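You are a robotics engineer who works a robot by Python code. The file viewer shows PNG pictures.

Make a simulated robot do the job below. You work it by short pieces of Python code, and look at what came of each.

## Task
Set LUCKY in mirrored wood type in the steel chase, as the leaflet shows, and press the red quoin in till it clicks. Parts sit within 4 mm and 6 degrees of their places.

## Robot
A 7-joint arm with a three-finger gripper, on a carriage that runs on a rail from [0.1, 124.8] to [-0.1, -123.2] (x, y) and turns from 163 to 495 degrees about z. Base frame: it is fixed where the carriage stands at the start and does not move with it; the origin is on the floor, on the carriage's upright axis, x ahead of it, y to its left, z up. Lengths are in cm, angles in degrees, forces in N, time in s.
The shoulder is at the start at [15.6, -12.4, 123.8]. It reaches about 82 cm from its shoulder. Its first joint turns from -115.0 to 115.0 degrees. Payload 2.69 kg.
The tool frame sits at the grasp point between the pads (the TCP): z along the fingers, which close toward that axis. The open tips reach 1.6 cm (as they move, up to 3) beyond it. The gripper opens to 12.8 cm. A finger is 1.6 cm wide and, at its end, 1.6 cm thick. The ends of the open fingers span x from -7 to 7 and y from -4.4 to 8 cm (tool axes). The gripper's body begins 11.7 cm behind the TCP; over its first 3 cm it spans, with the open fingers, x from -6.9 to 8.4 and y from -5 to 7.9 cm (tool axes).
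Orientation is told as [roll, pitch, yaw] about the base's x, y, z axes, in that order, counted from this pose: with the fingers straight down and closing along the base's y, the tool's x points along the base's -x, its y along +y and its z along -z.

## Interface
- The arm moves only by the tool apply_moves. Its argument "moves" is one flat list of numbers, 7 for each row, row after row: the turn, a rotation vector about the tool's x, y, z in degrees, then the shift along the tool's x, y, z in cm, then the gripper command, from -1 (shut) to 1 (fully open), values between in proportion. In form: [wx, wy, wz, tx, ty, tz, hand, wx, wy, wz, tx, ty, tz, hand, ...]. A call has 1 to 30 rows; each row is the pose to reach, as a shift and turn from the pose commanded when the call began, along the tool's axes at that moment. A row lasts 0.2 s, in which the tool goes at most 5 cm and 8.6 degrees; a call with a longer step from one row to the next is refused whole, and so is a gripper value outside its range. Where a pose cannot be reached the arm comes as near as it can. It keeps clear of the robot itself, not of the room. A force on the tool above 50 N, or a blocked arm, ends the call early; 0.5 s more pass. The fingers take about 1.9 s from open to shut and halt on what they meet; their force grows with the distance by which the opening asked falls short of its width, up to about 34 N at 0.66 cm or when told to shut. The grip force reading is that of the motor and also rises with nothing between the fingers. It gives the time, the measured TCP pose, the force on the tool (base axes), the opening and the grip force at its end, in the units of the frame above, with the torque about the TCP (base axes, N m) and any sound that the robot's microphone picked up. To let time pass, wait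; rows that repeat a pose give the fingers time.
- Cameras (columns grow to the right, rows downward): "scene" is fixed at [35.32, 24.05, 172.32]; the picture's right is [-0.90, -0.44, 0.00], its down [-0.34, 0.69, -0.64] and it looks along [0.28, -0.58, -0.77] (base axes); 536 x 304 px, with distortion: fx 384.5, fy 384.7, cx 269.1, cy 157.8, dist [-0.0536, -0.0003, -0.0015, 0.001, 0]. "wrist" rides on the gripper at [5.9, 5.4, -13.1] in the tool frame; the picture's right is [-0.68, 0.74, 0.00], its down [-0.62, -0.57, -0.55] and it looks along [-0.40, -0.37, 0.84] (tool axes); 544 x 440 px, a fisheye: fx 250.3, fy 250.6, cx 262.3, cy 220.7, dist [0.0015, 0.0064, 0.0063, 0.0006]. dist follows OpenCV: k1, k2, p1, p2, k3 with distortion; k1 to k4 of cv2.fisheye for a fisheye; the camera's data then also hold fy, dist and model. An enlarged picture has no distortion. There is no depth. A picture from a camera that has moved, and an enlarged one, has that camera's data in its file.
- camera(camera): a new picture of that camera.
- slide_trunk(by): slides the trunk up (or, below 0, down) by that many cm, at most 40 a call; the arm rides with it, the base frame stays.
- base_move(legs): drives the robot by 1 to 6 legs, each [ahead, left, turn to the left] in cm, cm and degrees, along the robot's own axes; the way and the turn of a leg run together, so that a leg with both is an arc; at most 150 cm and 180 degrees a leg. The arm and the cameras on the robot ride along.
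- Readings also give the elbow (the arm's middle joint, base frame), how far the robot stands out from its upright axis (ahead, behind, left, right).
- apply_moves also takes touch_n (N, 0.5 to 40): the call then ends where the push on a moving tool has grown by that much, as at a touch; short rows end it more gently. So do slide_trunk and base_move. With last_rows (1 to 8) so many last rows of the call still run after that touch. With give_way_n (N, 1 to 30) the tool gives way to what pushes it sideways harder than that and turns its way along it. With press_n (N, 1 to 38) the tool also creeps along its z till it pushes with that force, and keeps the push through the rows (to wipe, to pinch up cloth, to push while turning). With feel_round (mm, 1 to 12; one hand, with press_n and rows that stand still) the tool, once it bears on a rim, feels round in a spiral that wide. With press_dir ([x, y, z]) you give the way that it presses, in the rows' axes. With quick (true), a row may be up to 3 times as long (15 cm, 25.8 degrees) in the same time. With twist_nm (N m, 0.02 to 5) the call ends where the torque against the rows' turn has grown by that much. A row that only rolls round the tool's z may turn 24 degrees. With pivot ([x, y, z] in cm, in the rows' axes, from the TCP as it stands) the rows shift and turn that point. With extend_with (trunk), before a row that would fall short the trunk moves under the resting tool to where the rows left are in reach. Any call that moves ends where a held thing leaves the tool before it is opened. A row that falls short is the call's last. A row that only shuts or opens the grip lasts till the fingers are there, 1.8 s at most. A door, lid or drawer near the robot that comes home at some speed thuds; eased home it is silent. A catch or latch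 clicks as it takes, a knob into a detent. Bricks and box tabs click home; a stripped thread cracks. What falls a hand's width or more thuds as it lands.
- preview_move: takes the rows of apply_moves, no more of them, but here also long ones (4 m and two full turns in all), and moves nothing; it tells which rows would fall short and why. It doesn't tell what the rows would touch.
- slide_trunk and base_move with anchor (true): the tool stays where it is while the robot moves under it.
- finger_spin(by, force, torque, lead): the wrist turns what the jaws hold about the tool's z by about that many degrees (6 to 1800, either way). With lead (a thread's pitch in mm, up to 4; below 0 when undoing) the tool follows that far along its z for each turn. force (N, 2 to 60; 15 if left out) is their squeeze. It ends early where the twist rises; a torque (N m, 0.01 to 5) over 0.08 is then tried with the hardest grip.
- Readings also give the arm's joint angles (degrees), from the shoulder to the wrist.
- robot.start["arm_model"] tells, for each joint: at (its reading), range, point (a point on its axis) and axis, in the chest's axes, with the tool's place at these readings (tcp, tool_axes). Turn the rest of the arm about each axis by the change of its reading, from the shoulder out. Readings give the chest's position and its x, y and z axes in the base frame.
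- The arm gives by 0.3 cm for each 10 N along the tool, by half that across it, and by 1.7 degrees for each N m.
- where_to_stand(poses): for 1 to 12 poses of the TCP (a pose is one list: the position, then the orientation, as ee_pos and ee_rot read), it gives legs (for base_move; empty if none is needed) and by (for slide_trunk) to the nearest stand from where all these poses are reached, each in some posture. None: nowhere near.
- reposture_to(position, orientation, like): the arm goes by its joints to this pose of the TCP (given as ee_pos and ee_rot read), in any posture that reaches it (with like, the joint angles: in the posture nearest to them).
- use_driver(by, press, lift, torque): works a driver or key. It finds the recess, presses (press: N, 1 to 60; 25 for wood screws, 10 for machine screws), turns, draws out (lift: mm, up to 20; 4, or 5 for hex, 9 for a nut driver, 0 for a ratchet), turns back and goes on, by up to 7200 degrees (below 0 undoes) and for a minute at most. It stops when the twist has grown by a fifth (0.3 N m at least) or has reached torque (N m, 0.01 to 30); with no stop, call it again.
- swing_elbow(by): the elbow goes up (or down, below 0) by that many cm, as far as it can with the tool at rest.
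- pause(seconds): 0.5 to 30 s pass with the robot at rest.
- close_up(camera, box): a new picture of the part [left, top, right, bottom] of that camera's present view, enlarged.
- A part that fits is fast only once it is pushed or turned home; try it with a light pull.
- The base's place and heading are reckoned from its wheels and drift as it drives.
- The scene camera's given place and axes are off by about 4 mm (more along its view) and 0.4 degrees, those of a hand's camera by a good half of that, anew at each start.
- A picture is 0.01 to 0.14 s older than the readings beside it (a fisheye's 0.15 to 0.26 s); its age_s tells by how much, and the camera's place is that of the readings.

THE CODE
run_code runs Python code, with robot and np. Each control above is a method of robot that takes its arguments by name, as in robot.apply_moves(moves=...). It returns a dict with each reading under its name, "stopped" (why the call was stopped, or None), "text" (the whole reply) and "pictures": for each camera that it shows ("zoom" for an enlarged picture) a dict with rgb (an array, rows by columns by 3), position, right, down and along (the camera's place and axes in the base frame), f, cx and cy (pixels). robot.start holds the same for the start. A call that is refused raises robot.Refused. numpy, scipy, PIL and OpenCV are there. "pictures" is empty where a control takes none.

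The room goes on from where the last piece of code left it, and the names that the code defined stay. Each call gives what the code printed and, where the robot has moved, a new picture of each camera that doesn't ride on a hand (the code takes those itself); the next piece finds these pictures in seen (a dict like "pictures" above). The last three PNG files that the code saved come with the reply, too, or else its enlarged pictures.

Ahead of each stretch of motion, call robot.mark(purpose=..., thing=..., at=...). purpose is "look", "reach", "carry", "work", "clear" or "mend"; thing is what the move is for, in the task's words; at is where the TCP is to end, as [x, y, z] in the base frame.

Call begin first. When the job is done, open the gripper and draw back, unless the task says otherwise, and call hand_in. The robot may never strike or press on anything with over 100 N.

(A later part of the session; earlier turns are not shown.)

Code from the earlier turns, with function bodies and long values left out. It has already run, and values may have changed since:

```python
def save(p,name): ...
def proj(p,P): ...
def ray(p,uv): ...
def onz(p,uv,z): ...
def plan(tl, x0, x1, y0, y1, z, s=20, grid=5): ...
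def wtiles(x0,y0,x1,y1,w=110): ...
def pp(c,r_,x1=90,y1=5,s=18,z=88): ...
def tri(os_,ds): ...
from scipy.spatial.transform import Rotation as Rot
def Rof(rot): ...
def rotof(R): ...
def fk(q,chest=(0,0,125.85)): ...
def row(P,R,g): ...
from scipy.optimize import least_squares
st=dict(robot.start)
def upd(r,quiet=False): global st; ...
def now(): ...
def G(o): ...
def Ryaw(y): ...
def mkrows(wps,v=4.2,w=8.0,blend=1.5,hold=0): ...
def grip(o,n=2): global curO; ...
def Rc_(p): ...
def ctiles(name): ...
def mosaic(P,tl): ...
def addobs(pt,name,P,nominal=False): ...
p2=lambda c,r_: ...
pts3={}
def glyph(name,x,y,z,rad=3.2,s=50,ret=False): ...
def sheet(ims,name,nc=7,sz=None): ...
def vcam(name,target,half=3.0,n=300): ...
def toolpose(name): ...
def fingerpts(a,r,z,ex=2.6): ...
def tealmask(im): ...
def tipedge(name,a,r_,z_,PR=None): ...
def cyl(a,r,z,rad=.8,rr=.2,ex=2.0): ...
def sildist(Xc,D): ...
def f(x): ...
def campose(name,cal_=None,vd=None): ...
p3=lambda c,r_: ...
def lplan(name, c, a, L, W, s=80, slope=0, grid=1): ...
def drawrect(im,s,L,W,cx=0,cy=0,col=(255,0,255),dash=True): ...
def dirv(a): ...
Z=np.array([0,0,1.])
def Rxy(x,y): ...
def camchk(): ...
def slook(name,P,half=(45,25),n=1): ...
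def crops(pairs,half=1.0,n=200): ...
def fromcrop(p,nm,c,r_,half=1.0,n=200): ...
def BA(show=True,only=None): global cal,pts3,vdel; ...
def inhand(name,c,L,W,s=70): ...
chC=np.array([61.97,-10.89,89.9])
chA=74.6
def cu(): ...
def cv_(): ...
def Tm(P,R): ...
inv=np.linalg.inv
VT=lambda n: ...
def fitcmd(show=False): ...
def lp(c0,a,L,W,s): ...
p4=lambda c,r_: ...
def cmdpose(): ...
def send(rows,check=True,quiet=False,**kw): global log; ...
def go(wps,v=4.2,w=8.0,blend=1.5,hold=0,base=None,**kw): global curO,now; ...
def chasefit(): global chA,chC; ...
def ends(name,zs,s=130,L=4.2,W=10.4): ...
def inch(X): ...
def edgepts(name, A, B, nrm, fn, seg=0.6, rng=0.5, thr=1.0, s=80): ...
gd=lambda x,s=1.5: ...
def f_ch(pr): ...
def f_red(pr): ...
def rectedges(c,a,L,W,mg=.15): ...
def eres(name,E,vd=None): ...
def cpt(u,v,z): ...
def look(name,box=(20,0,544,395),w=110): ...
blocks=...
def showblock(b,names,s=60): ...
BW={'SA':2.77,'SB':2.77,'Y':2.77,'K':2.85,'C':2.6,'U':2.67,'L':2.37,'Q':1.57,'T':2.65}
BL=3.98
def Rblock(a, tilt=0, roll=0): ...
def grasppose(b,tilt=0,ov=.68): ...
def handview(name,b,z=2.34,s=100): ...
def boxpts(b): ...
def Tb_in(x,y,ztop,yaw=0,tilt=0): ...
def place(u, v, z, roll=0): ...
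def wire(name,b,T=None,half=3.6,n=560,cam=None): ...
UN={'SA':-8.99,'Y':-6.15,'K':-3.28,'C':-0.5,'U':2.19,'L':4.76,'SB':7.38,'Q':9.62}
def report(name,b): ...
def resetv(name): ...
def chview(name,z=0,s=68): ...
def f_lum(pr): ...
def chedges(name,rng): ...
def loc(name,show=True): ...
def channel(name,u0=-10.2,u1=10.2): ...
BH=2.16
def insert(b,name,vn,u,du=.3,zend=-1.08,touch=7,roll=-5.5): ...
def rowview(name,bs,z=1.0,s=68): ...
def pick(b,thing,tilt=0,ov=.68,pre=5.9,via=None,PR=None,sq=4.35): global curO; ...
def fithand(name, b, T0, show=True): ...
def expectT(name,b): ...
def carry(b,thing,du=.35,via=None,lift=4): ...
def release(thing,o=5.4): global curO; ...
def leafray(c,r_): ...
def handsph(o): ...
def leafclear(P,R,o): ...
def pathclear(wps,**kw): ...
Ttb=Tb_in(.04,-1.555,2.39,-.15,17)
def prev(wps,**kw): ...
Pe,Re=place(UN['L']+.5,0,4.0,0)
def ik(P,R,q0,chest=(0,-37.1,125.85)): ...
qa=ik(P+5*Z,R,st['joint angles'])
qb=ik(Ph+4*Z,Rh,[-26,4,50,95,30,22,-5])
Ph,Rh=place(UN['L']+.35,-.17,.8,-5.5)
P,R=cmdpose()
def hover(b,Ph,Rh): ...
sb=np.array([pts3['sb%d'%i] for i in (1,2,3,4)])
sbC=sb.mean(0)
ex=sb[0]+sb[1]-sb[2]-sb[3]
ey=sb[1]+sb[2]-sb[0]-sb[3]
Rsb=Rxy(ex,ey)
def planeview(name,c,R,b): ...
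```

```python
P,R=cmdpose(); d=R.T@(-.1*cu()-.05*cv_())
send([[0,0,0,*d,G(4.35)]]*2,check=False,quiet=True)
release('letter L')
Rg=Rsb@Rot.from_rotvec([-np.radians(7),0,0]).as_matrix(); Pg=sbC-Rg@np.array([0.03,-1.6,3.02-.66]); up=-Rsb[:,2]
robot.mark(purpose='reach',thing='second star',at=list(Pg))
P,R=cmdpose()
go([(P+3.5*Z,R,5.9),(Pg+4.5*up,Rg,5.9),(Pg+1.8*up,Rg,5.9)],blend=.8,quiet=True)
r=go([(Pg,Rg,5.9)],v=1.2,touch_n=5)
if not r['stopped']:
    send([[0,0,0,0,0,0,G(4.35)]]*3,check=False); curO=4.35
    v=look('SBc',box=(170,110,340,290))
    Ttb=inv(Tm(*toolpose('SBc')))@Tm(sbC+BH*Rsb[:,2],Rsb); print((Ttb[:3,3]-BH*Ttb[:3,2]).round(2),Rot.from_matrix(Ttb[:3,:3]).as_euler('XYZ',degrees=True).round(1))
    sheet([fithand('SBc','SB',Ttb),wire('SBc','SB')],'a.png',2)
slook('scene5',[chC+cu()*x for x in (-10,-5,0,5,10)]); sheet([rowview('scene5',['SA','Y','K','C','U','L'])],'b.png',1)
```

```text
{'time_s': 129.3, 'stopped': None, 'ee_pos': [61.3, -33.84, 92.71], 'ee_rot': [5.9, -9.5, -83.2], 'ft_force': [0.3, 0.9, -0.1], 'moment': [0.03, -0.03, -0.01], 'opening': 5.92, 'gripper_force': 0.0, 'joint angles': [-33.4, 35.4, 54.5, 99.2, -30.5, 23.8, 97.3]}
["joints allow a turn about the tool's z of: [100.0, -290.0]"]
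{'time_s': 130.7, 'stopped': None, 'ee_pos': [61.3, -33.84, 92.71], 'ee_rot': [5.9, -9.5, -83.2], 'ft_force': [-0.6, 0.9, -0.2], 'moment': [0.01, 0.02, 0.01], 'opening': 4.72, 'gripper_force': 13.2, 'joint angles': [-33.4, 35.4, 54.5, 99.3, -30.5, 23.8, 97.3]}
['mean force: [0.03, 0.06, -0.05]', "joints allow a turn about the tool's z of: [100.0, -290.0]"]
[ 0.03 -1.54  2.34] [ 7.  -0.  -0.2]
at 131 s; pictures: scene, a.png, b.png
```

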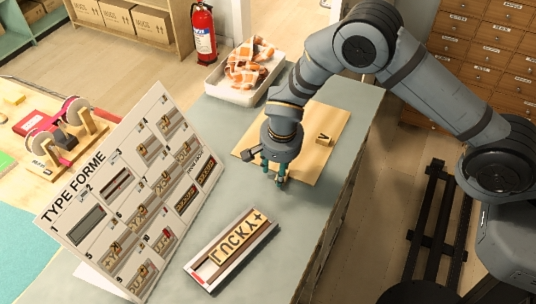

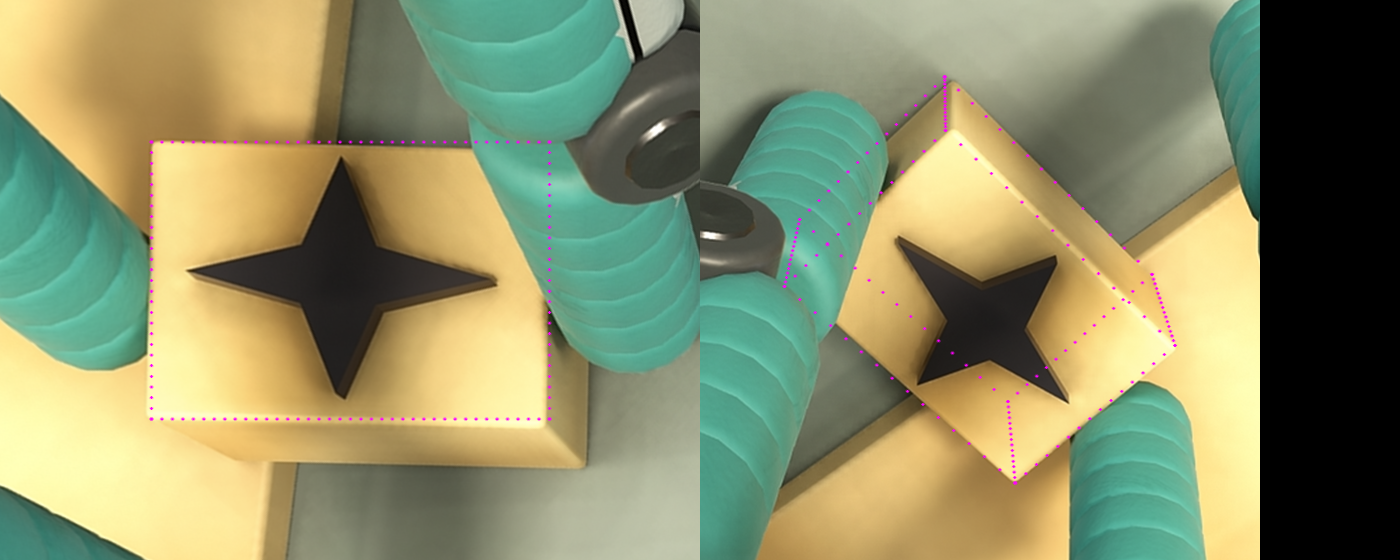

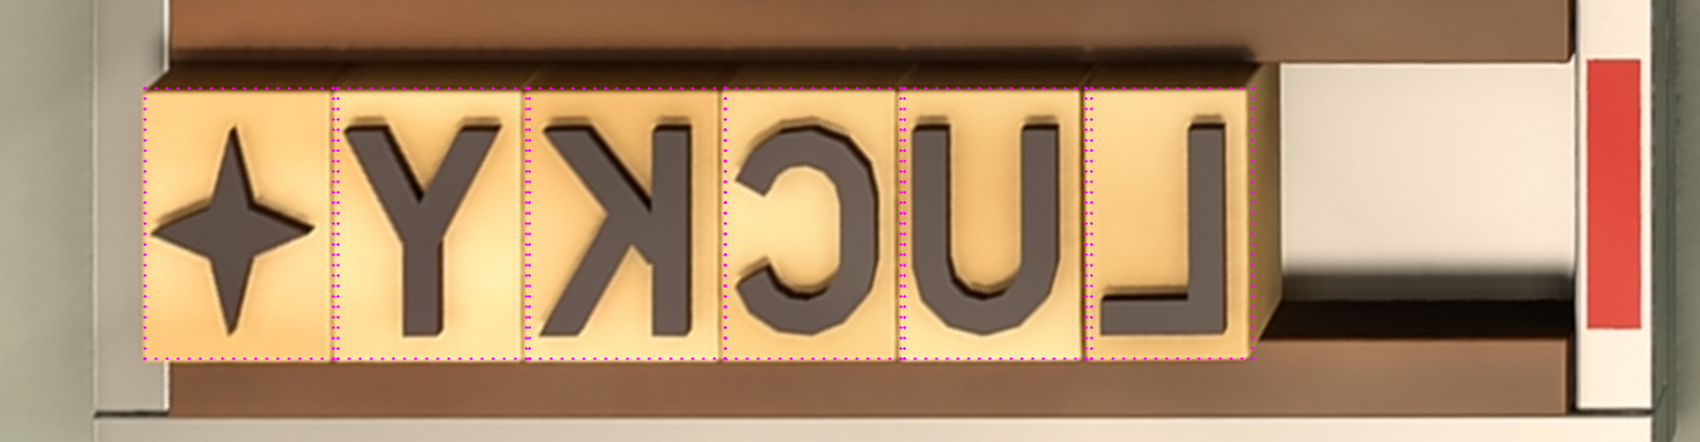

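```python
Ttb=Tb_in(.03,-1.50,2.34,1.1,7); UN['SB']=7.30
Ph,Rh=place(UN['SB']+.35,-.17,.8,-5.5)
robot.mark(purpose='carry',thing='second star',at=list(place(UN['SB'],0,-1.1)[0]))
P,R=cmdpose()
go([(P+4*Z,R,None),(Ph+3*Z+.3*cu(),Rh,None),(Ph+1.2*Z+.1*cu(),Rh,None)],v=3.8,blend=.8,quiet=True)
hover('SB',Ph,Rh); sheet([chview('SBp')],'b.png',1)
```

```text
{'time_s': 134.8, 'stopped': None, 'ee_pos': [64.06, -2.25, 95.51], 'ee_rot': [6.7, -5.7, -13.9], 'ft_force': [0.3, 0.0, -0.5], 'moment': [0.02, 0.0, 0.02], 'opening': 4.72, 'gripper_force': 13.4, 'joint angles': [-30.8, 0.5, 64.1, 64.6, -11.7, 49.5, 30.2]}
['mean force: [0.1, 0.5, -0.11]', "joints allow a turn about the tool's z of: [150.0, -200.0]"]
loc SBp [-0.07 -0.01  0.28  0.07  0.07  0.05] cmd [-0.05  0.08  0.1   0.19  0.14 -0.  ] [(4, 0.012), (2, 0.184), (38, -0.001), (23, -0.001), (4, -0.003), (6, -0.001), (3, -0.004)] tcp [8.742 0.284 5.798] [  6.75  -5.62 -13.85]
bottom corners [[6.146, -2.151, 1.355], [8.916, -2.146, 1.349], [6.139, 1.81, 0.965], [8.909, 1.814, 0.959]]
at 135 s; pictures: scene, a.png, b.png
```

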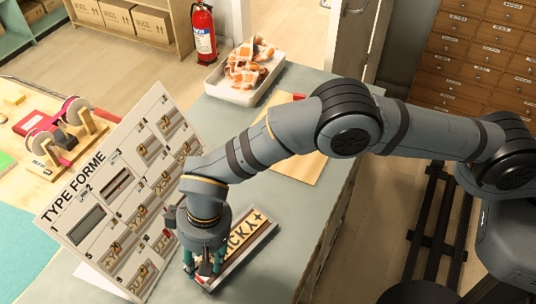

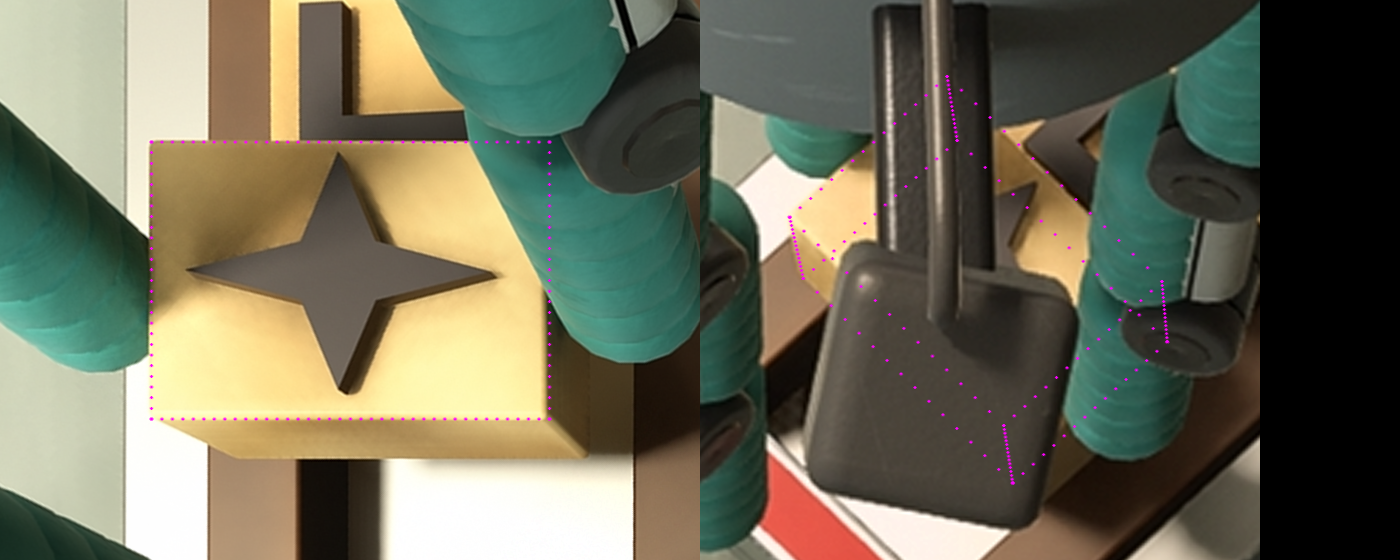

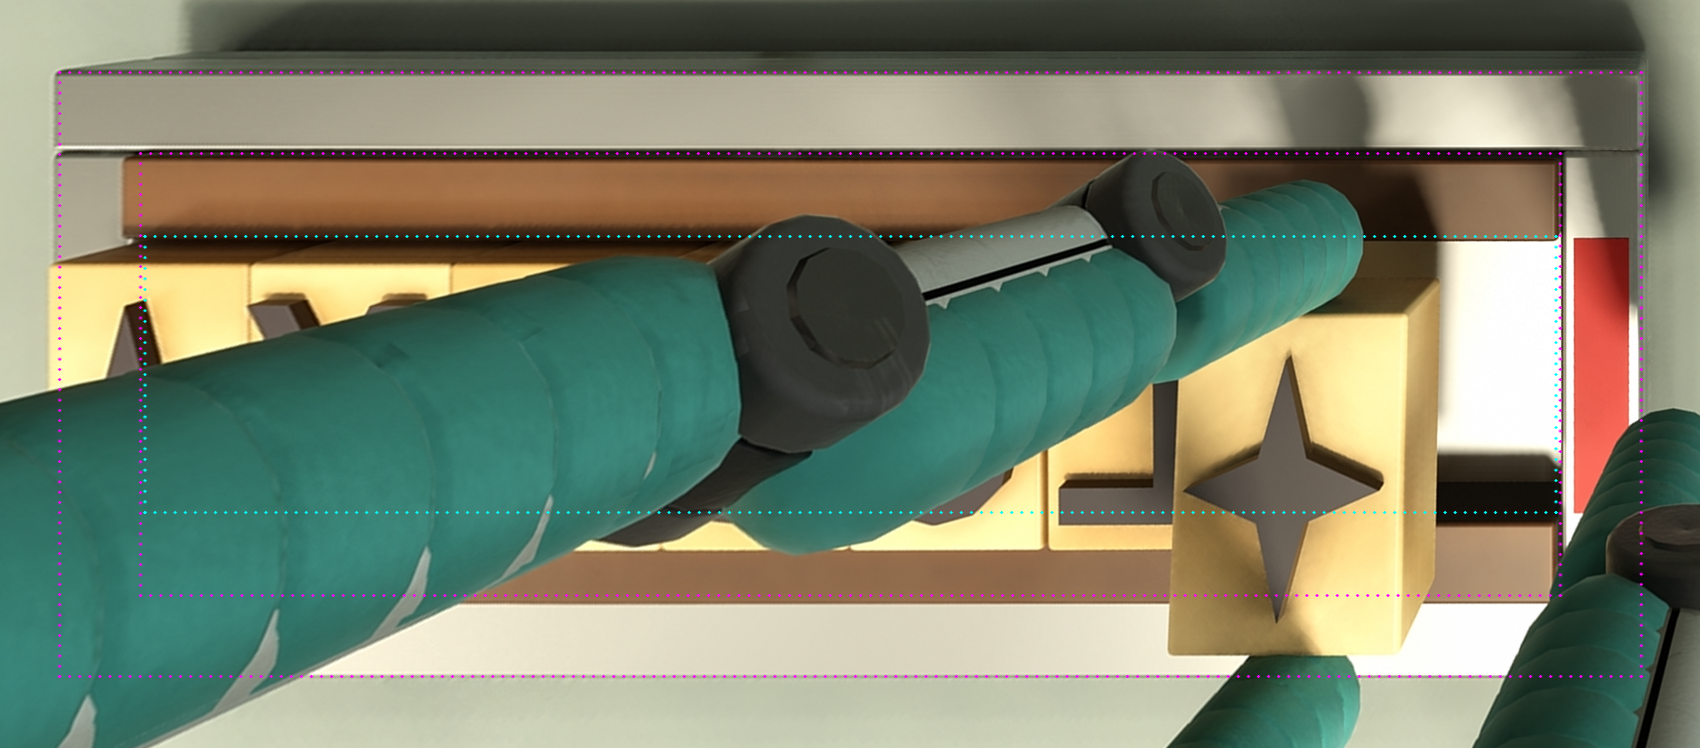

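```python
insert('SB','SBp',1.93,UN['SB']-.04,zend=-.97)
v=look('SBi',box=(40,0,544,390)); loc('SBi'); report('SBi','SB')
sheet([rowview('SBi',['SA','Y','K','C','U','L','SB','Q'])],'a.png',1)
sheet(showblock('Q',['s2r','s2h','scene','v0'],90),'b.png',4)
```

```text
{'time_s': 137.6, 'stopped': None, 'ee_pos': [64.35, -2.58, 93.41], 'ee_rot': [7.1, 0.4, -13.9], 'ft_force': [-0.8, 2.4, 1.8], 'moment': [0.01, 0.03, -0.02], 'opening': 4.72, 'gripper_force': 13.1, 'joint angles': [-28.1, -0.2, 72.0, 51.7, -9.4, 60.7, 22.0]}
['mean force: [-1.15, 2.32, 2.21]', "joints allow a turn about the tool's z of: [160.0, -200.0]"]
loc SBi [-0.15  0.04  0.27 -0.07 -0.21  0.04] cmd [-0.05  0.03  0.08 -0.08 -0.27 -0.11] [(5, 0.048), (34, -0.0), (22, -0.002), (2, 0.002), (4, -0.0), (3, -0.003)] tcp [8.522 0.    3.682] [  7.08   0.18 -13.86]
bottom corners [[5.943, -1.972, -0.994], [8.713, -1.968, -0.99], [5.936, 2.008, -0.981], [8.706, 2.012, -0.977]]
at 138 s; pictures: scene, a.png, b.png
```

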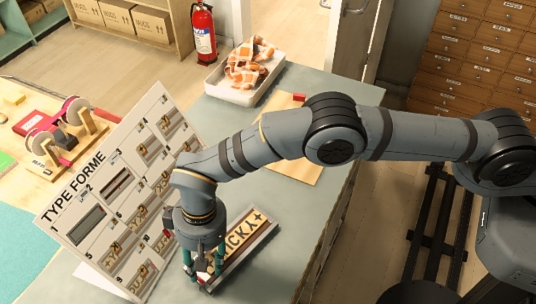

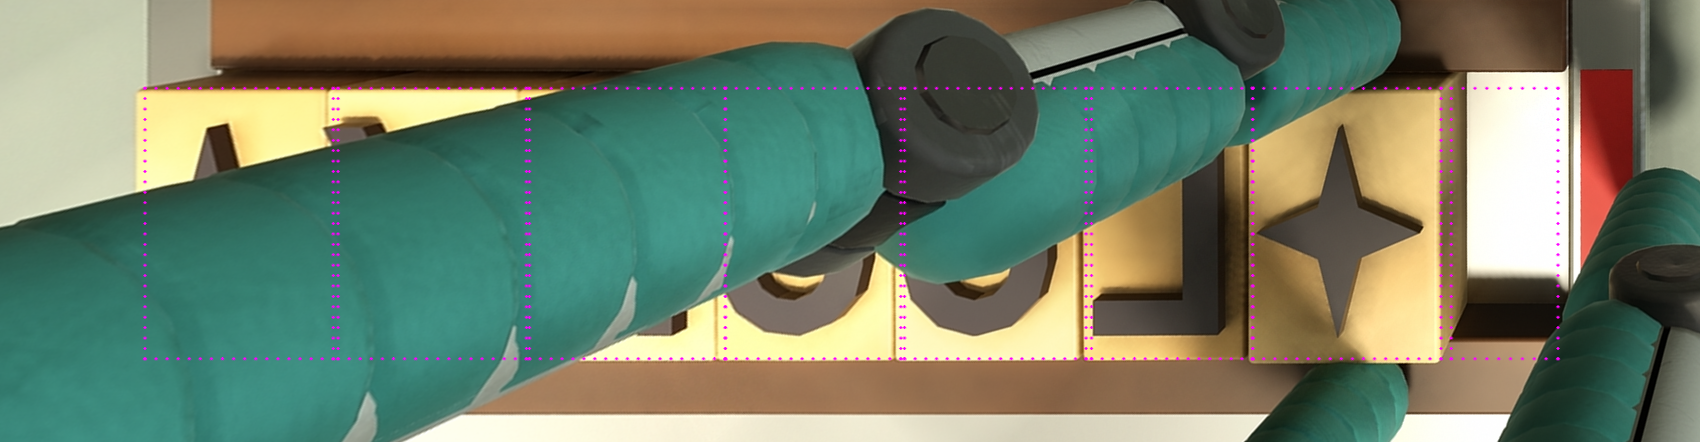

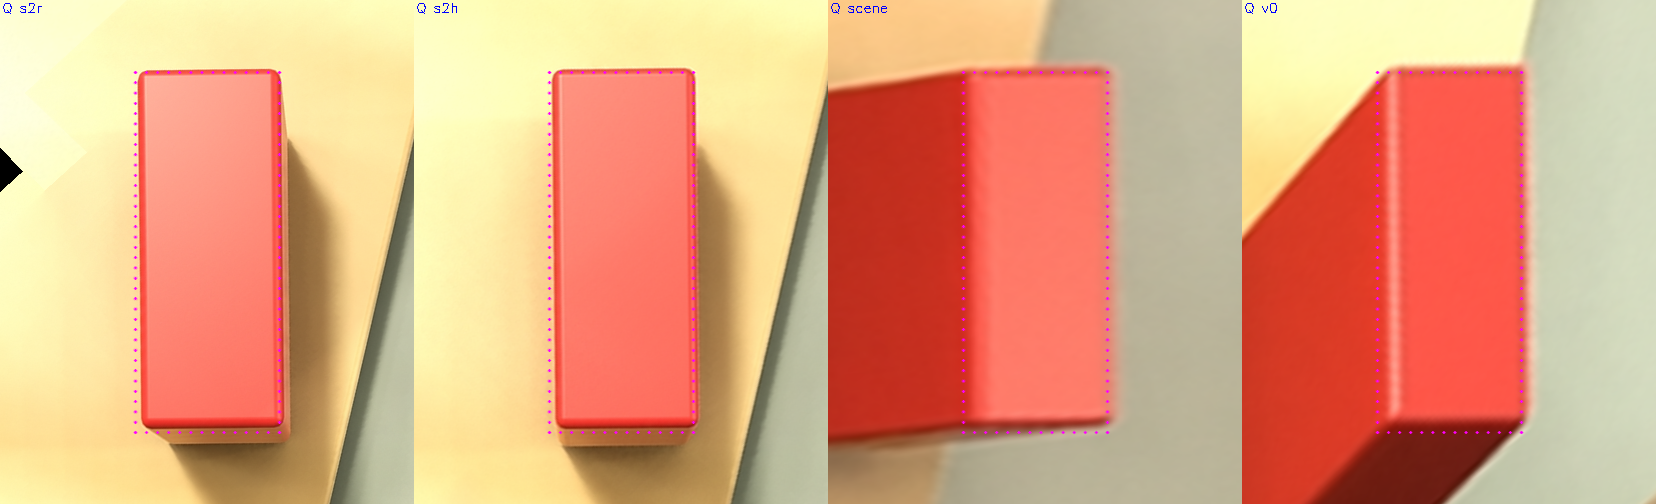

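```python
blocks['Q']=[68.65,-66.33,90.68,13.6]; BW['Q']=1.6
Pg,Rg=grasppose('Q',18,.56); P,R=now(); viaQ=[(np.array([70,-34,98.]),Rblock(90,11),5.9)]
c,rows=pathclear([(P+3.5*Z,R,5.9)]+viaQ+[(Pg+4.5*Z,Rg,5.9),(Pg,Rg,5.9)],blend=.8); print(min(c))
t=robot.preview_move(moves=[float(x) for r_ in rows for x in r_])['text']; print(t)
if min(c)>3 and 'every row' in t:
    release('second star')
    v=pick('Q','red quoin',tilt=18,ov=.56,via=viaQ,sq=4.25)
    Ttb=expectT('Qc','Q'); sheet([fithand('Qc','Q',Ttb),wire('Qc','Q')],'a.png',2)
    slook('scene5',[chC+cu()*x for x in (-10,-5,0,5,10)]); sheet([rowview('scene5',['SA','Y','K','C','U','L','SB'])],'b.png',1)
```

```text
5.3
every row is in reach
{'time_s': 144.6, 'stopped': None, 'ee_pos': [68.9, -67.05, 93.57], 'ee_rot': [17.9, -0.3, -166.4], 'ft_force': [-0.2, 0.6, 0.2], 'moment': [-0.02, 0.0, -0.02], 'opening': 5.86, 'gripper_force': 0.1, 'joint angles': [-2.7, 29.2, 76.3, 44.5, -33.7, 57.4, 135.6]}
["joints allow a turn about the tool's z of: [50.0, -320.0]"]
{'time_s': 150.2, 'stopped': None, 'ee_pos': [68.87, -67.0, 93.58], 'ee_rot': [17.9, -0.3, -166.4], 'ft_force': [0.2, 0.3, -0.1], 'moment': [0.01, -0.02, 0.0], 'opening': 4.68, 'gripper_force': 16.2, 'joint angles': [-2.9, 29.4, 76.2, 44.7, -33.7, 57.3, 135.7]}
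['mean force: [-0.05, -0.05, -0.18]', "joints allow a turn about the tool's z of: [50.0, -320.0]"]
top in tool [-0.04 -1.61  2.5 ] [18.   0.2  0. ]
at 150 s; pictures: scene, a.png, b.png
```

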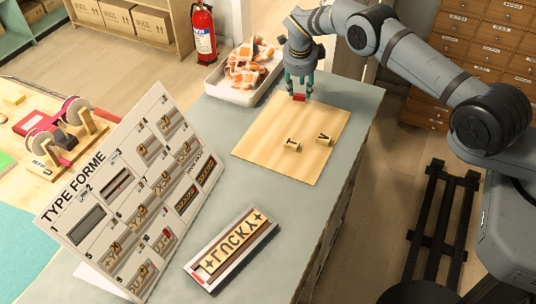

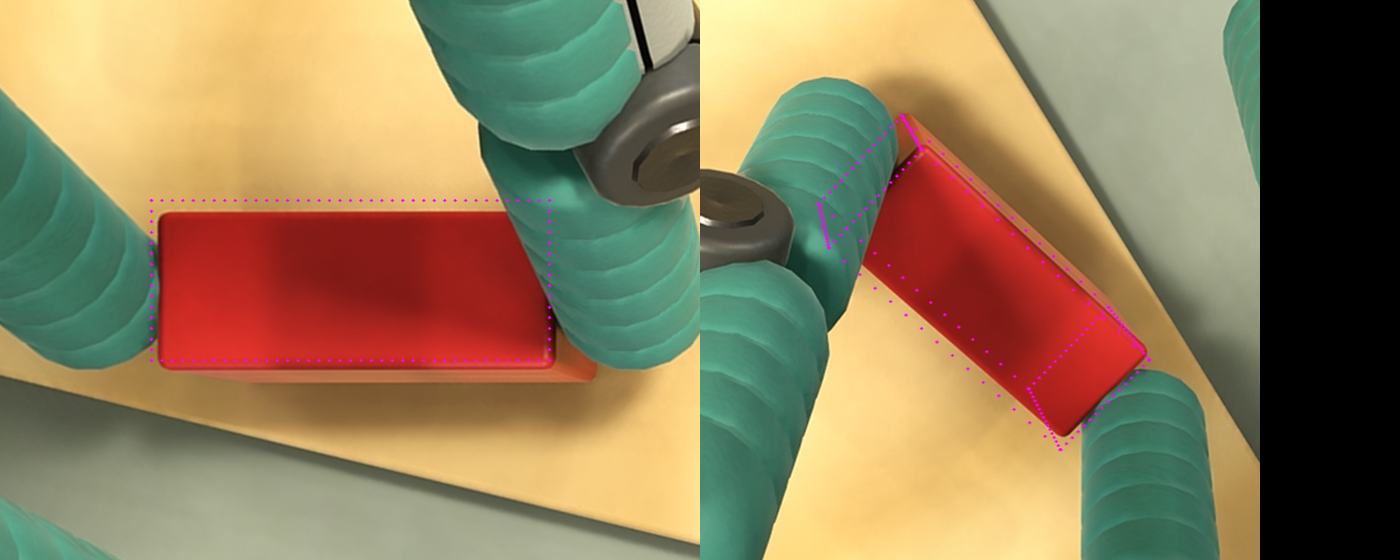

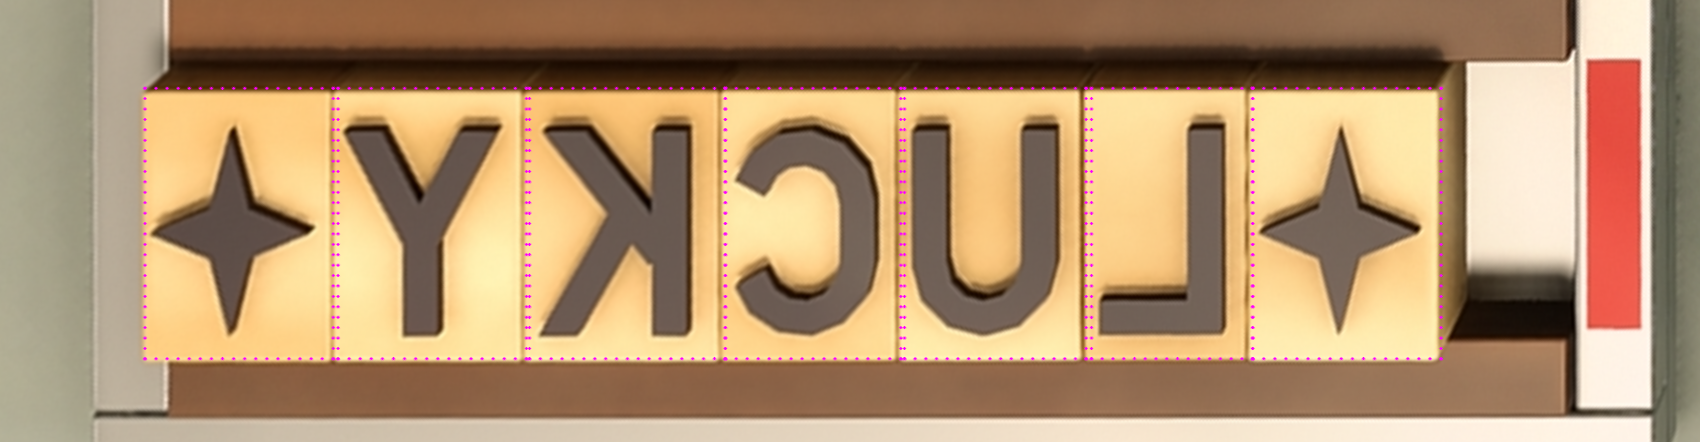

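```python
Ttb=Tb_in(.035,-1.515,2.52,0,18); UN['Q']=9.57
Ph,Rh=place(UN['Q']+.25,-.17,.8,-5.5); P,R=cmdpose()
W=[(P+4*Z,R,None),(np.array([71,-36,98.5]),Rblock(85,16),None),(Ph+3*Z+.3*cu(),Rh,None),(Ph+1.2*Z+.1*cu(),Rh,None)]
c,rows=pathclear(W+[place(UN['Q'],0,-1.2)+(None,)],v=3.8,blend=.8); print(min(c),len(rows))
t=robot.preview_move(moves=[float(x) for r_ in rows for x in r_])['text']; print(t)
if min(c)>3 and 'every row' in t:
    robot.mark(purpose='carry',thing='red quoin',at=list(place(UN['Q'],0,-1.1)[0]))
    go(W,v=3.8,blend=.8,quiet=True); hover('Q',Ph,Rh); sheet([chview('Qp')],'b.png',1)
```

```text
5.8 23
every row is in reach
{'time_s': 156.5, 'stopped': None, 'ee_pos': [64.47, -0.72, 96.08], 'ee_rot': [18.1, -5.6, -15.3], 'ft_force': [-0.3, 0.4, 0.4], 'moment': [-0.03, -0.01, 0.04], 'opening': 4.68, 'gripper_force': 16.5, 'joint angles': [-29.1, 1.4, 60.1, 76.5, 11.5, 32.9, 17.5]}
['mean force: [0.13, 0.11, -0.69]', "joints allow a turn about the tool's z of: [160.0, -200.0]"]
loc Qp [-0.13  0.09  0.07 -0.07 -0.04  0.21] cmd [-0.02  0.13 -0.06 -0.05  0.15  0.22] [(14, -0.001), (3, 0.01), (38, -0.001), (25, -0.006), (6, 0.001), (6, -0.011), (3, -0.002), (3, 0.038)] tcp [10.403  0.364  6.157] [ 18.05  -5.65 -15.09]
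bottom corners [[8.943, -2.076, 1.348], [10.543, -2.077, 1.349], [8.945, 1.884, 0.956], [10.545, 1.884, 0.957]]
at 157 s; pictures: scene, a.png, b.png
```

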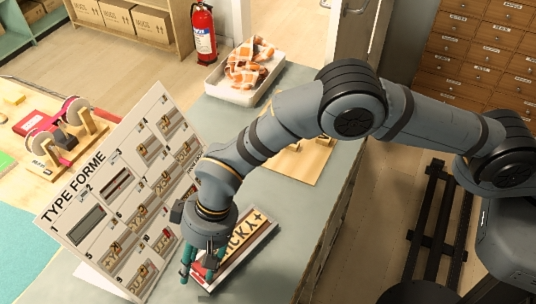

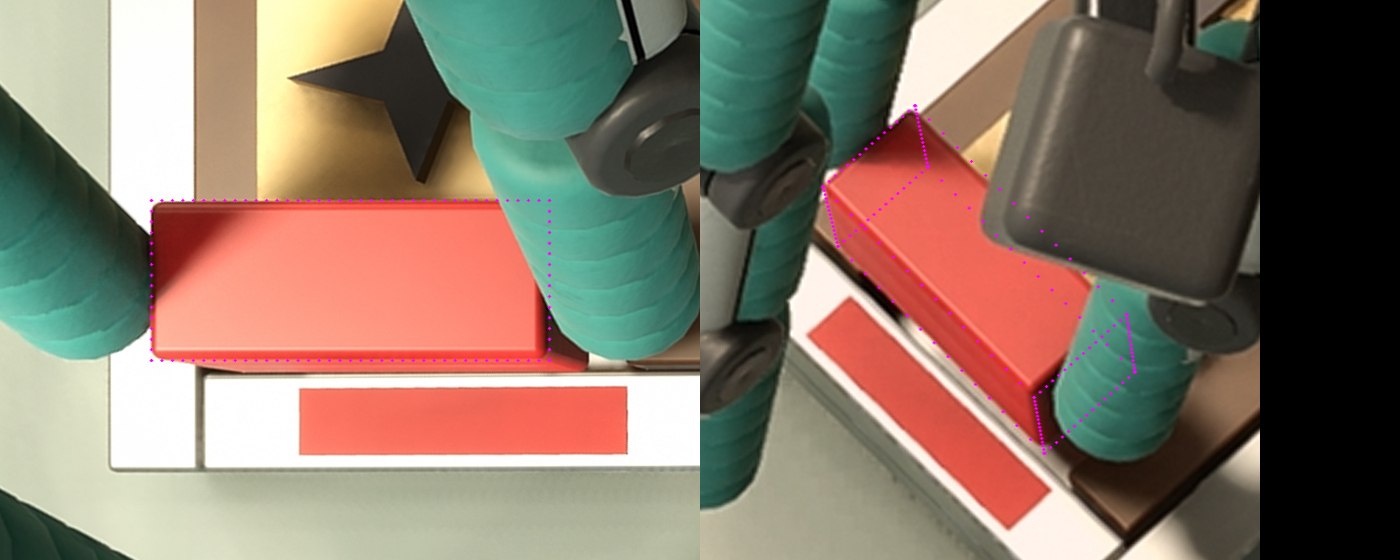

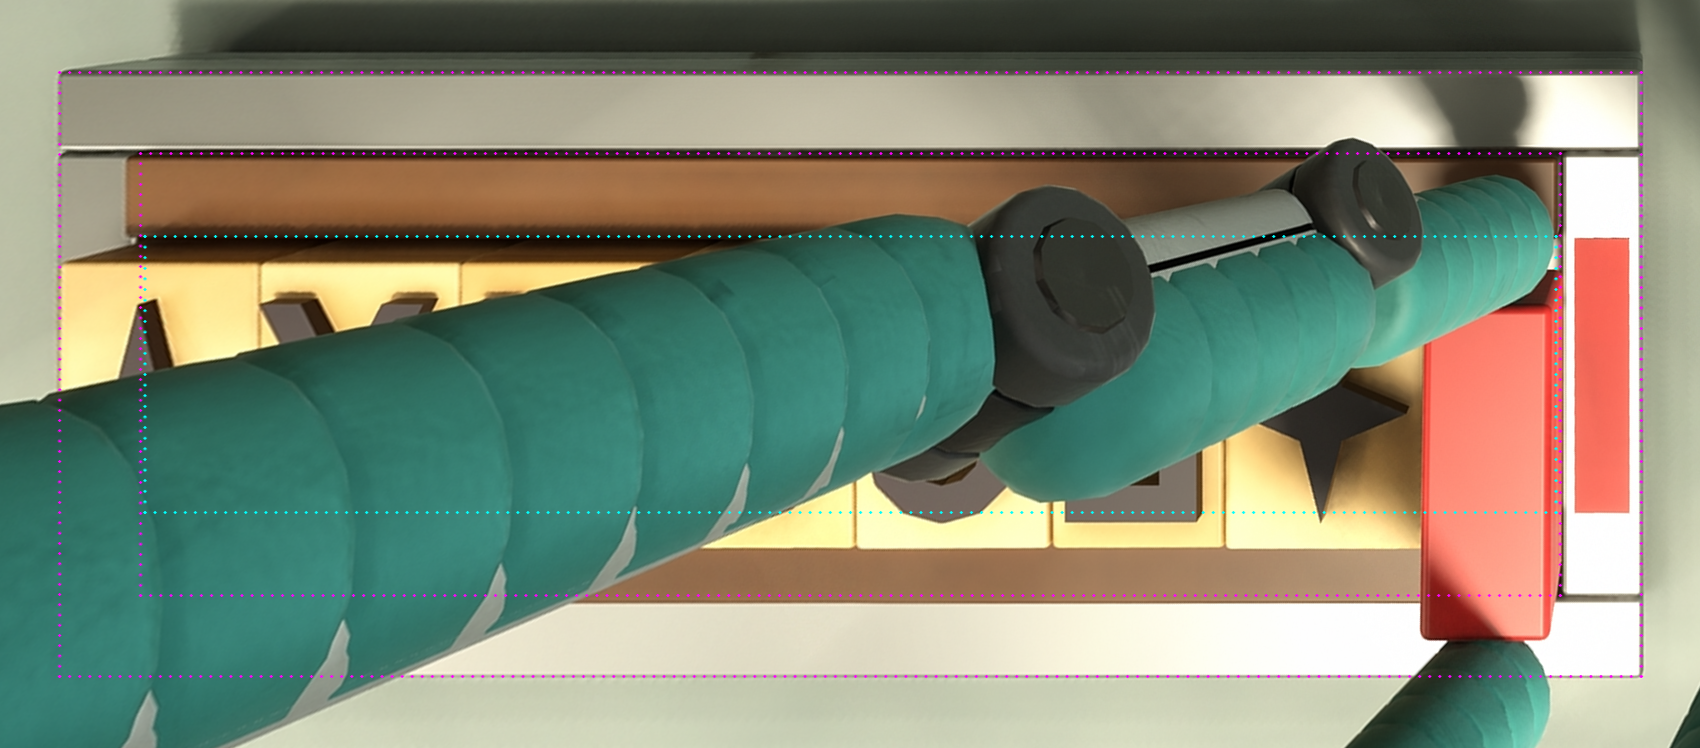

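```python
W=lambda uu,v_,z,r:place(uu,v_-BL/2,z,r)+(None,)
r=go([W(9.66,1.82,.55,-5.5),W(9.55,1.82,.3,-5.5),W(9.55,1.84,-.02,-5.5),W(9.55,1.95,-.06,-3.3),W(9.55,1.94,-.3,0),W(9.57,1.92,-1.1,0)],v=.3,w=1.7,blend=0,hold=3,base=toolpose('Qp'),touch_n=8)
v=look('Qi',box=(40,0,544,390)); loc('Qi'); report('Qi','Q')
slook('scene5',[cpt(UN['Q'],0,1)])
sheet([fithand('Qi','Q',Ttb),wire('Qi','Q',cam='scene5')],'a.png',3)
```

```text
{'time_s': 159.5, 'stopped': None, 'ee_pos': [64.73, -0.81, 93.89], 'ee_rot': [18.1, -0.1, -15.2], 'ft_force': [-3.0, 1.7, 3.6], 'moment': [0.0, -0.04, -0.08], 'opening': 4.68, 'gripper_force': 16.9, 'joint angles': [-26.6, 0.6, 66.9, 65.8, 11.1, 43.3, 13.5]}
['mean force: [-2.42, 1.24, 4.04]', "joints allow a turn about the tool's z of: [160.0, -200.0]", 'heard: snap']
loc Qi [-0.09 -0.01  0.22 -0.12  0.19  0.09] cmd [ 0.11 -0.05 -0.07 -0.02  0.32  0.16] [(12, -0.004), (2, 0.175), (38, -0.002), (26, -0.003), (6, 0.001), (6, -0.008), (3, -0.007), (3, 0.043)] tcp [10.302  0.03   4.113] [ 17.94   0.05 -15.11]
bottom corners [[8.833, -1.919, -0.912], [10.433, -1.92, -0.914], [8.837, 2.061, -0.908], [10.437, 2.06, -0.91]]
at 160 s; pictures: scene, a.png
```

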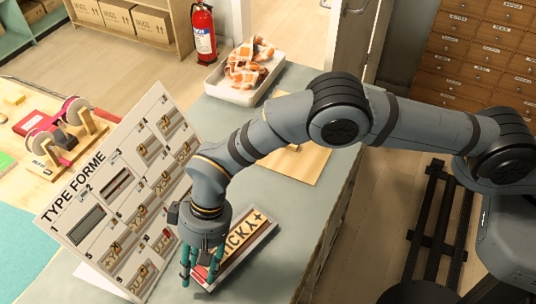

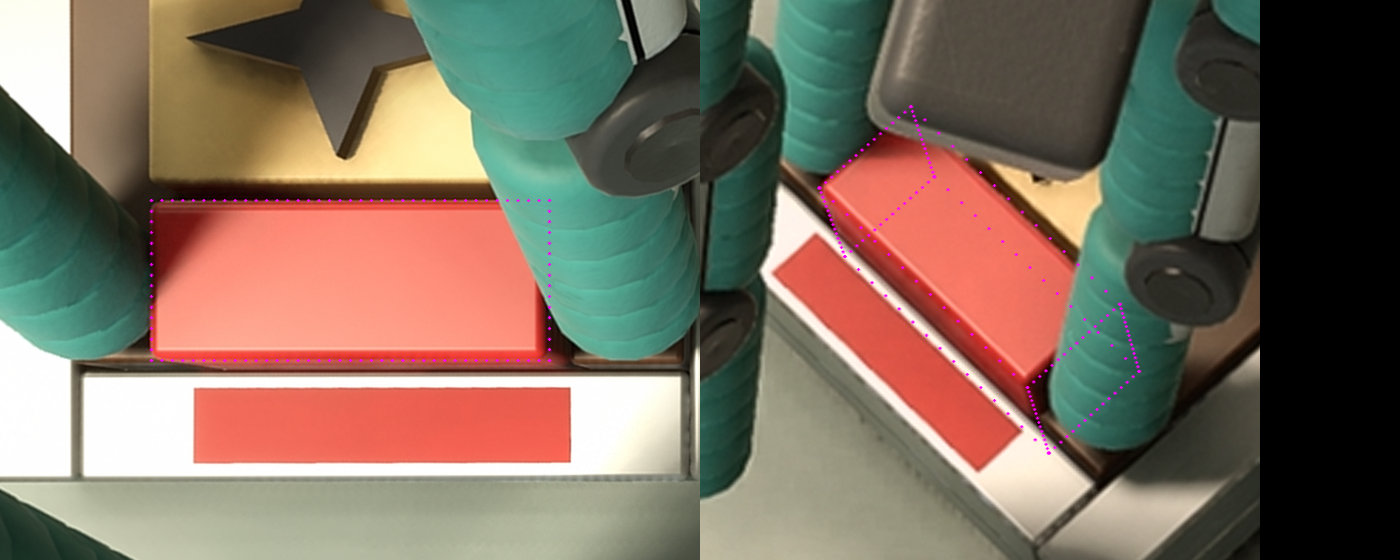

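```python
robot.mark(purpose='work',thing='red quoin',at=list(now()[0]))
P,R=now(); d=R.T@(-.25*Z)
send([[0,0,0,*(d*.5),G(4.25)]]+[[0,0,0,*d,G(4.25)]]*4,check=False)
v=look('Qi2',box=(40,0,544,390)); loc('Qi2'); report('Qi2','Q')
d=R.T@(.52*Z)
send([[0,0,0,*(d*k),G(4.25)] for k in (.4,.8,1,1,1,1,1)],check=False)
v=look('Qi3',box=(40,0,544,390)); loc('Qi3'); report('Qi3','Q')
sheet([fithand('Qi2','Q',Ttb),fithand('Qi3','Q',Ttb)],'a.png',3)
```

```text
{'time_s': 160.6, 'stopped': None, 'ee_pos': [64.73, -0.81, 93.89], 'ee_rot': [17.8, -0.2, -15.2], 'ft_force': [-3.1, 0.7, 10.1], 'moment': [-0.09, 0.08, -0.02], 'opening': 4.68, 'gripper_force': 15.9, 'joint angles': [-26.7, 0.6, 67.2, 65.3, 10.9, 43.6, 13.6]}
['mean force: [-3.35, 0.85, 8.83]', "joints allow a turn about the tool's z of: [160.0, -200.0]"]
loc Qi2 [-0.09 -0.    0.2   0.11  0.18  0.07] cmd [ 0.1  -0.05 -0.25  0.32  0.3   0.15] [(12, -0.004), (38, -0.001), (26, -0.003), (6, 0.001), (6, -0.009), (3, -0.006), (3, 0.039)] tcp [10.308  0.03   4.096] [ 1.786e+01  1.000e-02 -1.513e+01]
bottom corners [[8.831, -1.923, -0.926], [10.431, -1.925, -0.929], [8.836, 2.057, -0.925], [10.436, 2.055, -0.929]]
{'time_s': 162.1, 'stopped': None, 'ee_pos': [64.73, -0.81, 93.89], 'ee_rot': [17.8, -0.2, -15.2], 'ft_force': [-2.8, 0.5, -1.8], 'moment': [0.07, -0.1, -0.05], 'opening': 4.68, 'gripper_force': 16.5, 'joint angles': [-26.7, 0.6, 66.8, 65.9, 11.0, 43.3, 13.6]}
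['mean force: [-2.6, 0.87, -1.33]', "joints allow a turn about the tool's z of: [160.0, -200.0]"]
loc Qi3 [-0.1  -0.    0.21  0.11  0.15  0.1 ] cmd [ 0.11 -0.05  0.22  0.28  0.26  0.15] [(12, -0.003), (2, 0.152), (38, -0.001), (26, -0.003), (6, 0.001), (6, -0.008), (3, -0.006), (3, 0.041)] tcp [10.307  0.036  4.109] [ 17.87  -0.02 -15.1 ]
bottom corners [[8.832, -1.92, -0.912], [10.432, -1.921, -0.915], [8.835, 2.06, -0.913], [10.435, 2.059, -0.917]]
at 162 s; pictures: scene, a.png
```

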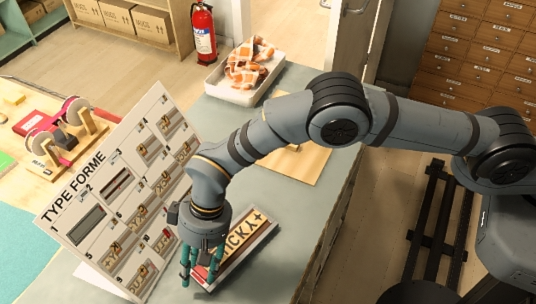

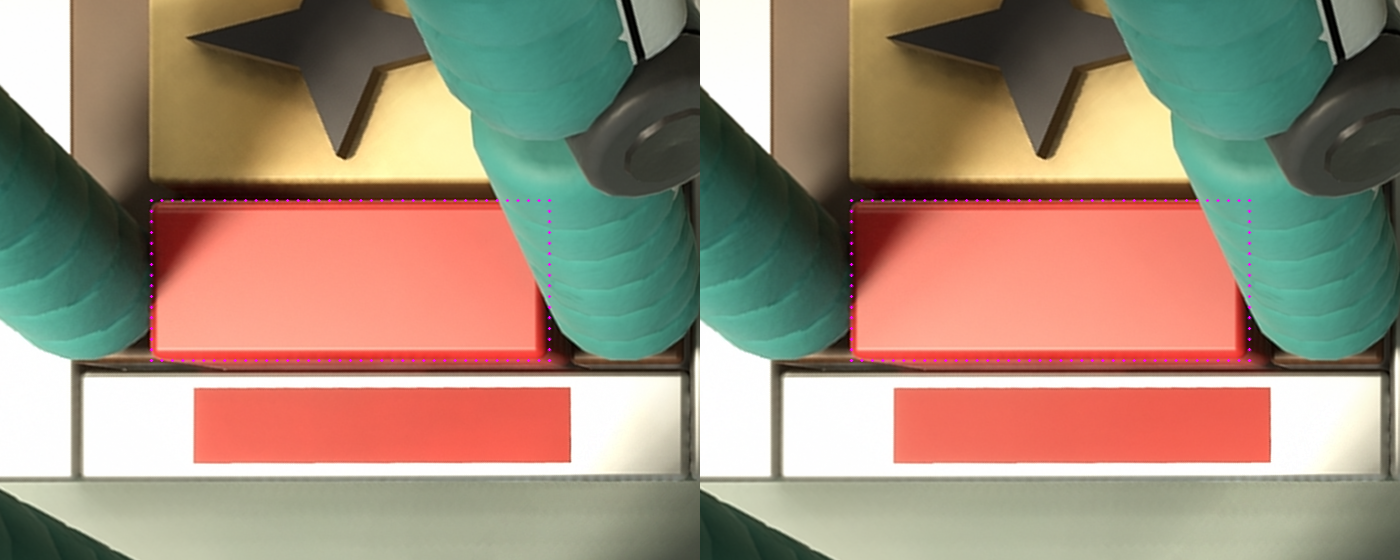

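```python
d=R.T@(.13*Z)
r=send([[0,0,0,*d,G(4.25)]]*4,check=False)
v=look('Qi4',box=(40,0,544,390)); P4,_=loc('Qi4')
if inch(P4)[2]<4.19:
    release('red quoin',5.6)
    P,R=cmdpose(); Pend=np.array([56,-34,108.])
    robot.mark(purpose='clear',thing='red quoin',at=list(Pend))
    go([(P+5*Z,R,6.5),(Pend,Ryaw(-15),12.8)],blend=.8,hold=3)
    slook('scene7',[chC+cu()*x+cv_()*y for x in (-10,-5,0,5,10) for y in (-2,2)])
    im=lplan('scene7',chC+1.0*Z,chA,25,11,68)
    for b,u_ in zip(['SA','Y','K','C','U','L','SB','Q'],[-8.96,-6.12,-3.24,-.45,2.24,4.82,7.45,9.64]): drawrect(im,68,BW[b],BL,cx=u_)
    sheet([im],'a.png',1); sheet([chview('scene7')],'b.png',1)
```

```text
{'time_s': 163.0, 'stopped': None, 'ee_pos': [64.74, -0.81, 93.89], 'ee_rot': [17.7, -0.2, -15.2], 'ft_force': [-4.3, 0.6, -2.8], 'moment': [0.03, -0.08, -0.07], 'opening': 4.68, 'gripper_force': 16.3, 'joint angles': [-26.7, 0.6, 66.8, 66.0, 11.0, 43.3, 13.7]}
['mean force: [-2.31, 1.3, -3.21]', "joints allow a turn about the tool's z of: [160.0, -200.0]"]
loc Qi4 [-0.11  0.    0.21  0.15  0.08  0.09] cmd [ 0.07 -0.03  0.3   0.32  0.15  0.11] [(12, -0.003), (2, 0.141), (38, -0.001), (26, -0.003), (6, 0.001), (6, -0.008), (3, -0.005), (3, 0.039)] tcp [10.31   0.039  4.1  ] [ 17.83  -0.08 -15.11]
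{'time_s': 167.3, 'stopped': None, 'ee_pos': [56.0, -34.03, 107.94], 'ee_rot': [0.3, 0.0, -15.1], 'ft_force': [0.6, -0.2, 0.4], 'moment': [0.01, 0.0, 0.01], 'opening': 12.8, 'gripper_force': 0.0, 'joint angles': [-9.5, 9.3, 25.8, 109.4, -13.3, 52.2, 1.4]}
['mean force: [-0.27, -0.18, 0.36]', "joints allow a turn about the tool's z of: [180.0, -180.0]"]
at 167 s; pictures: scene, a.png, b.png
```

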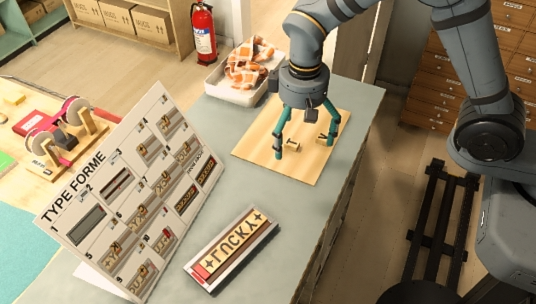

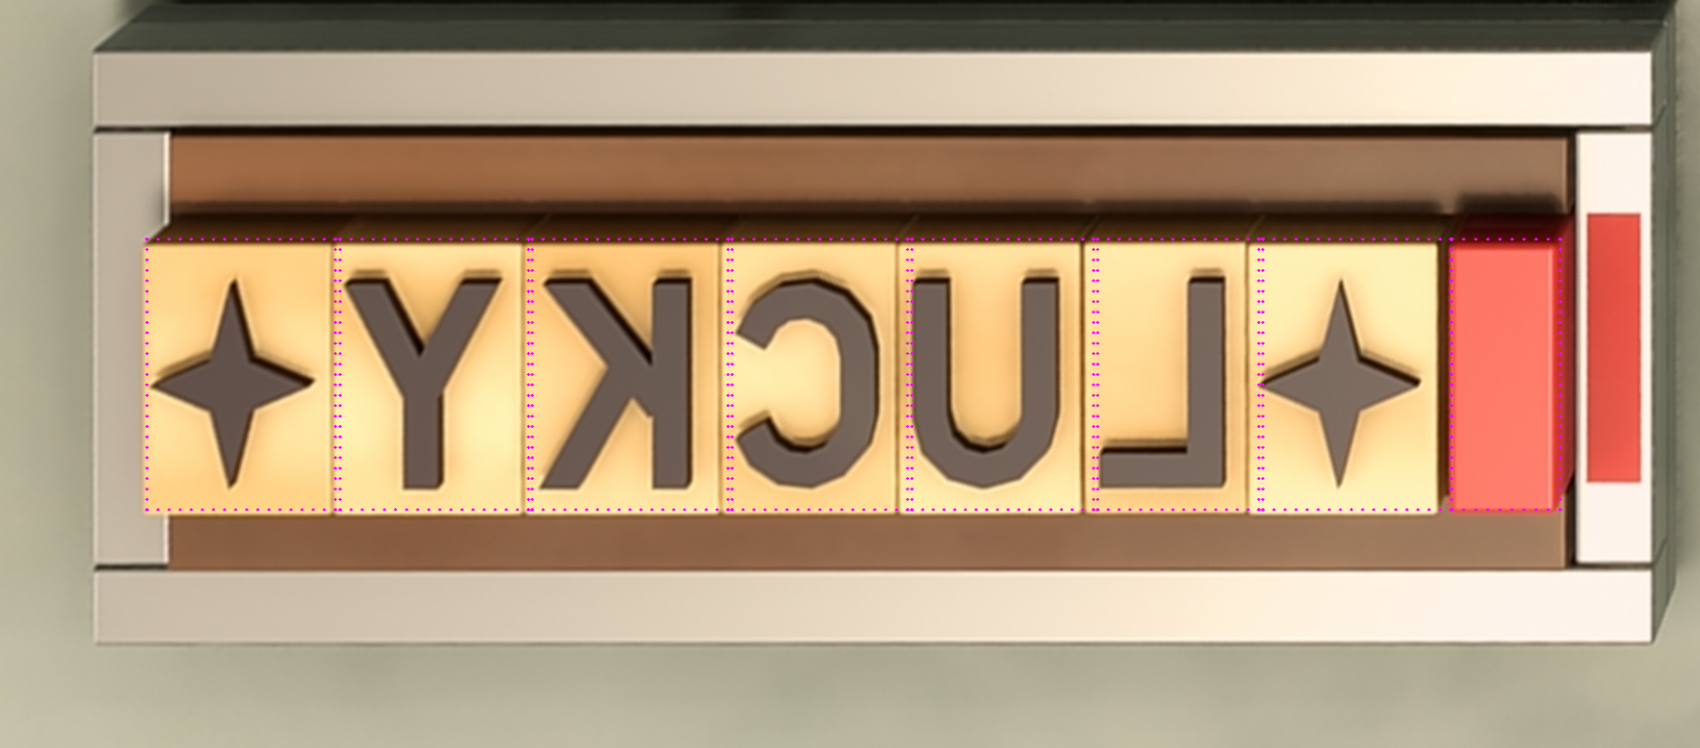

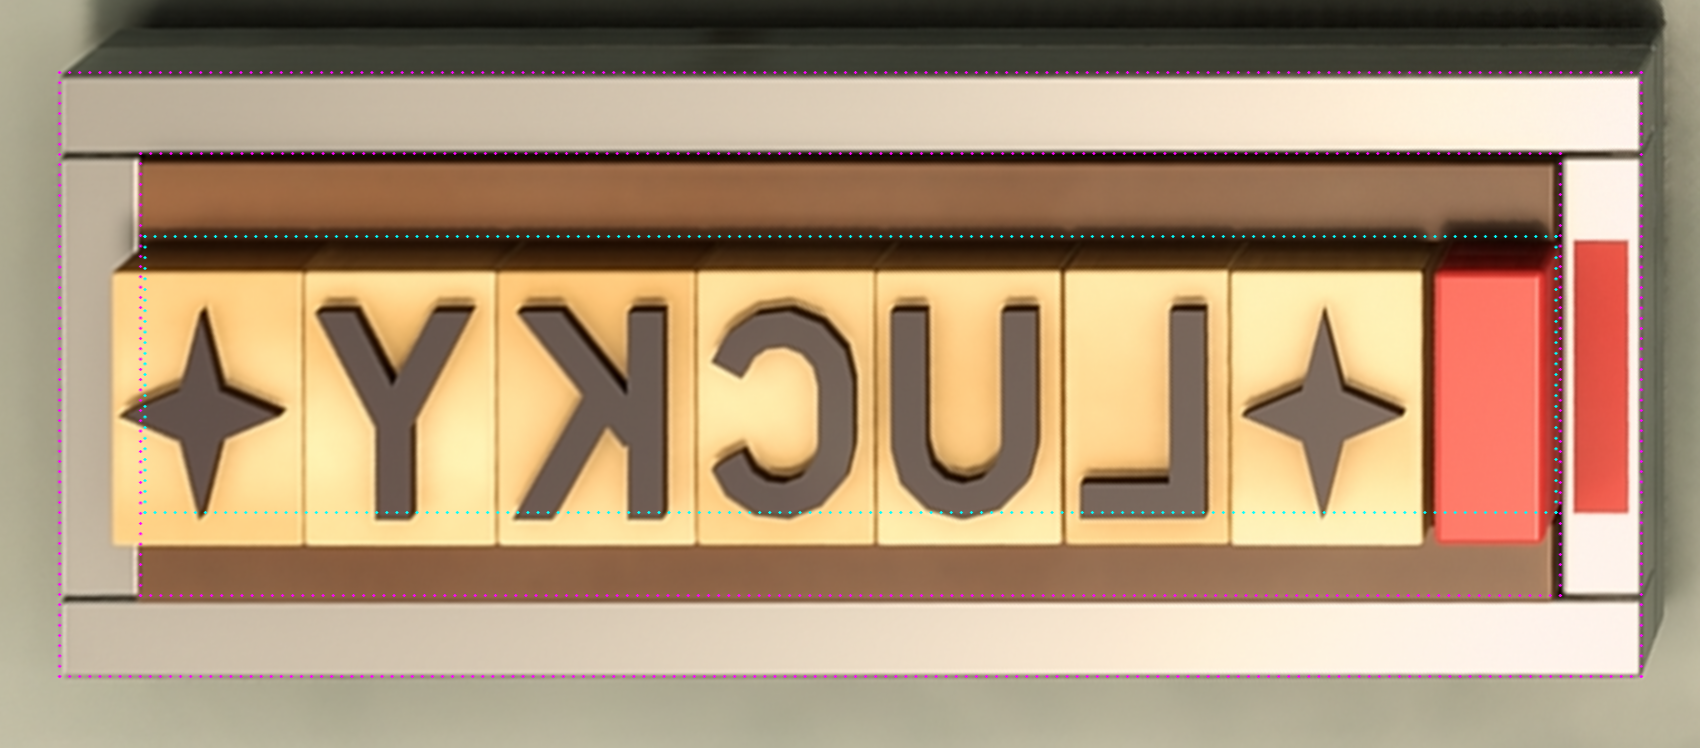

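Request:
hand_in()

```text
Handed in.
```

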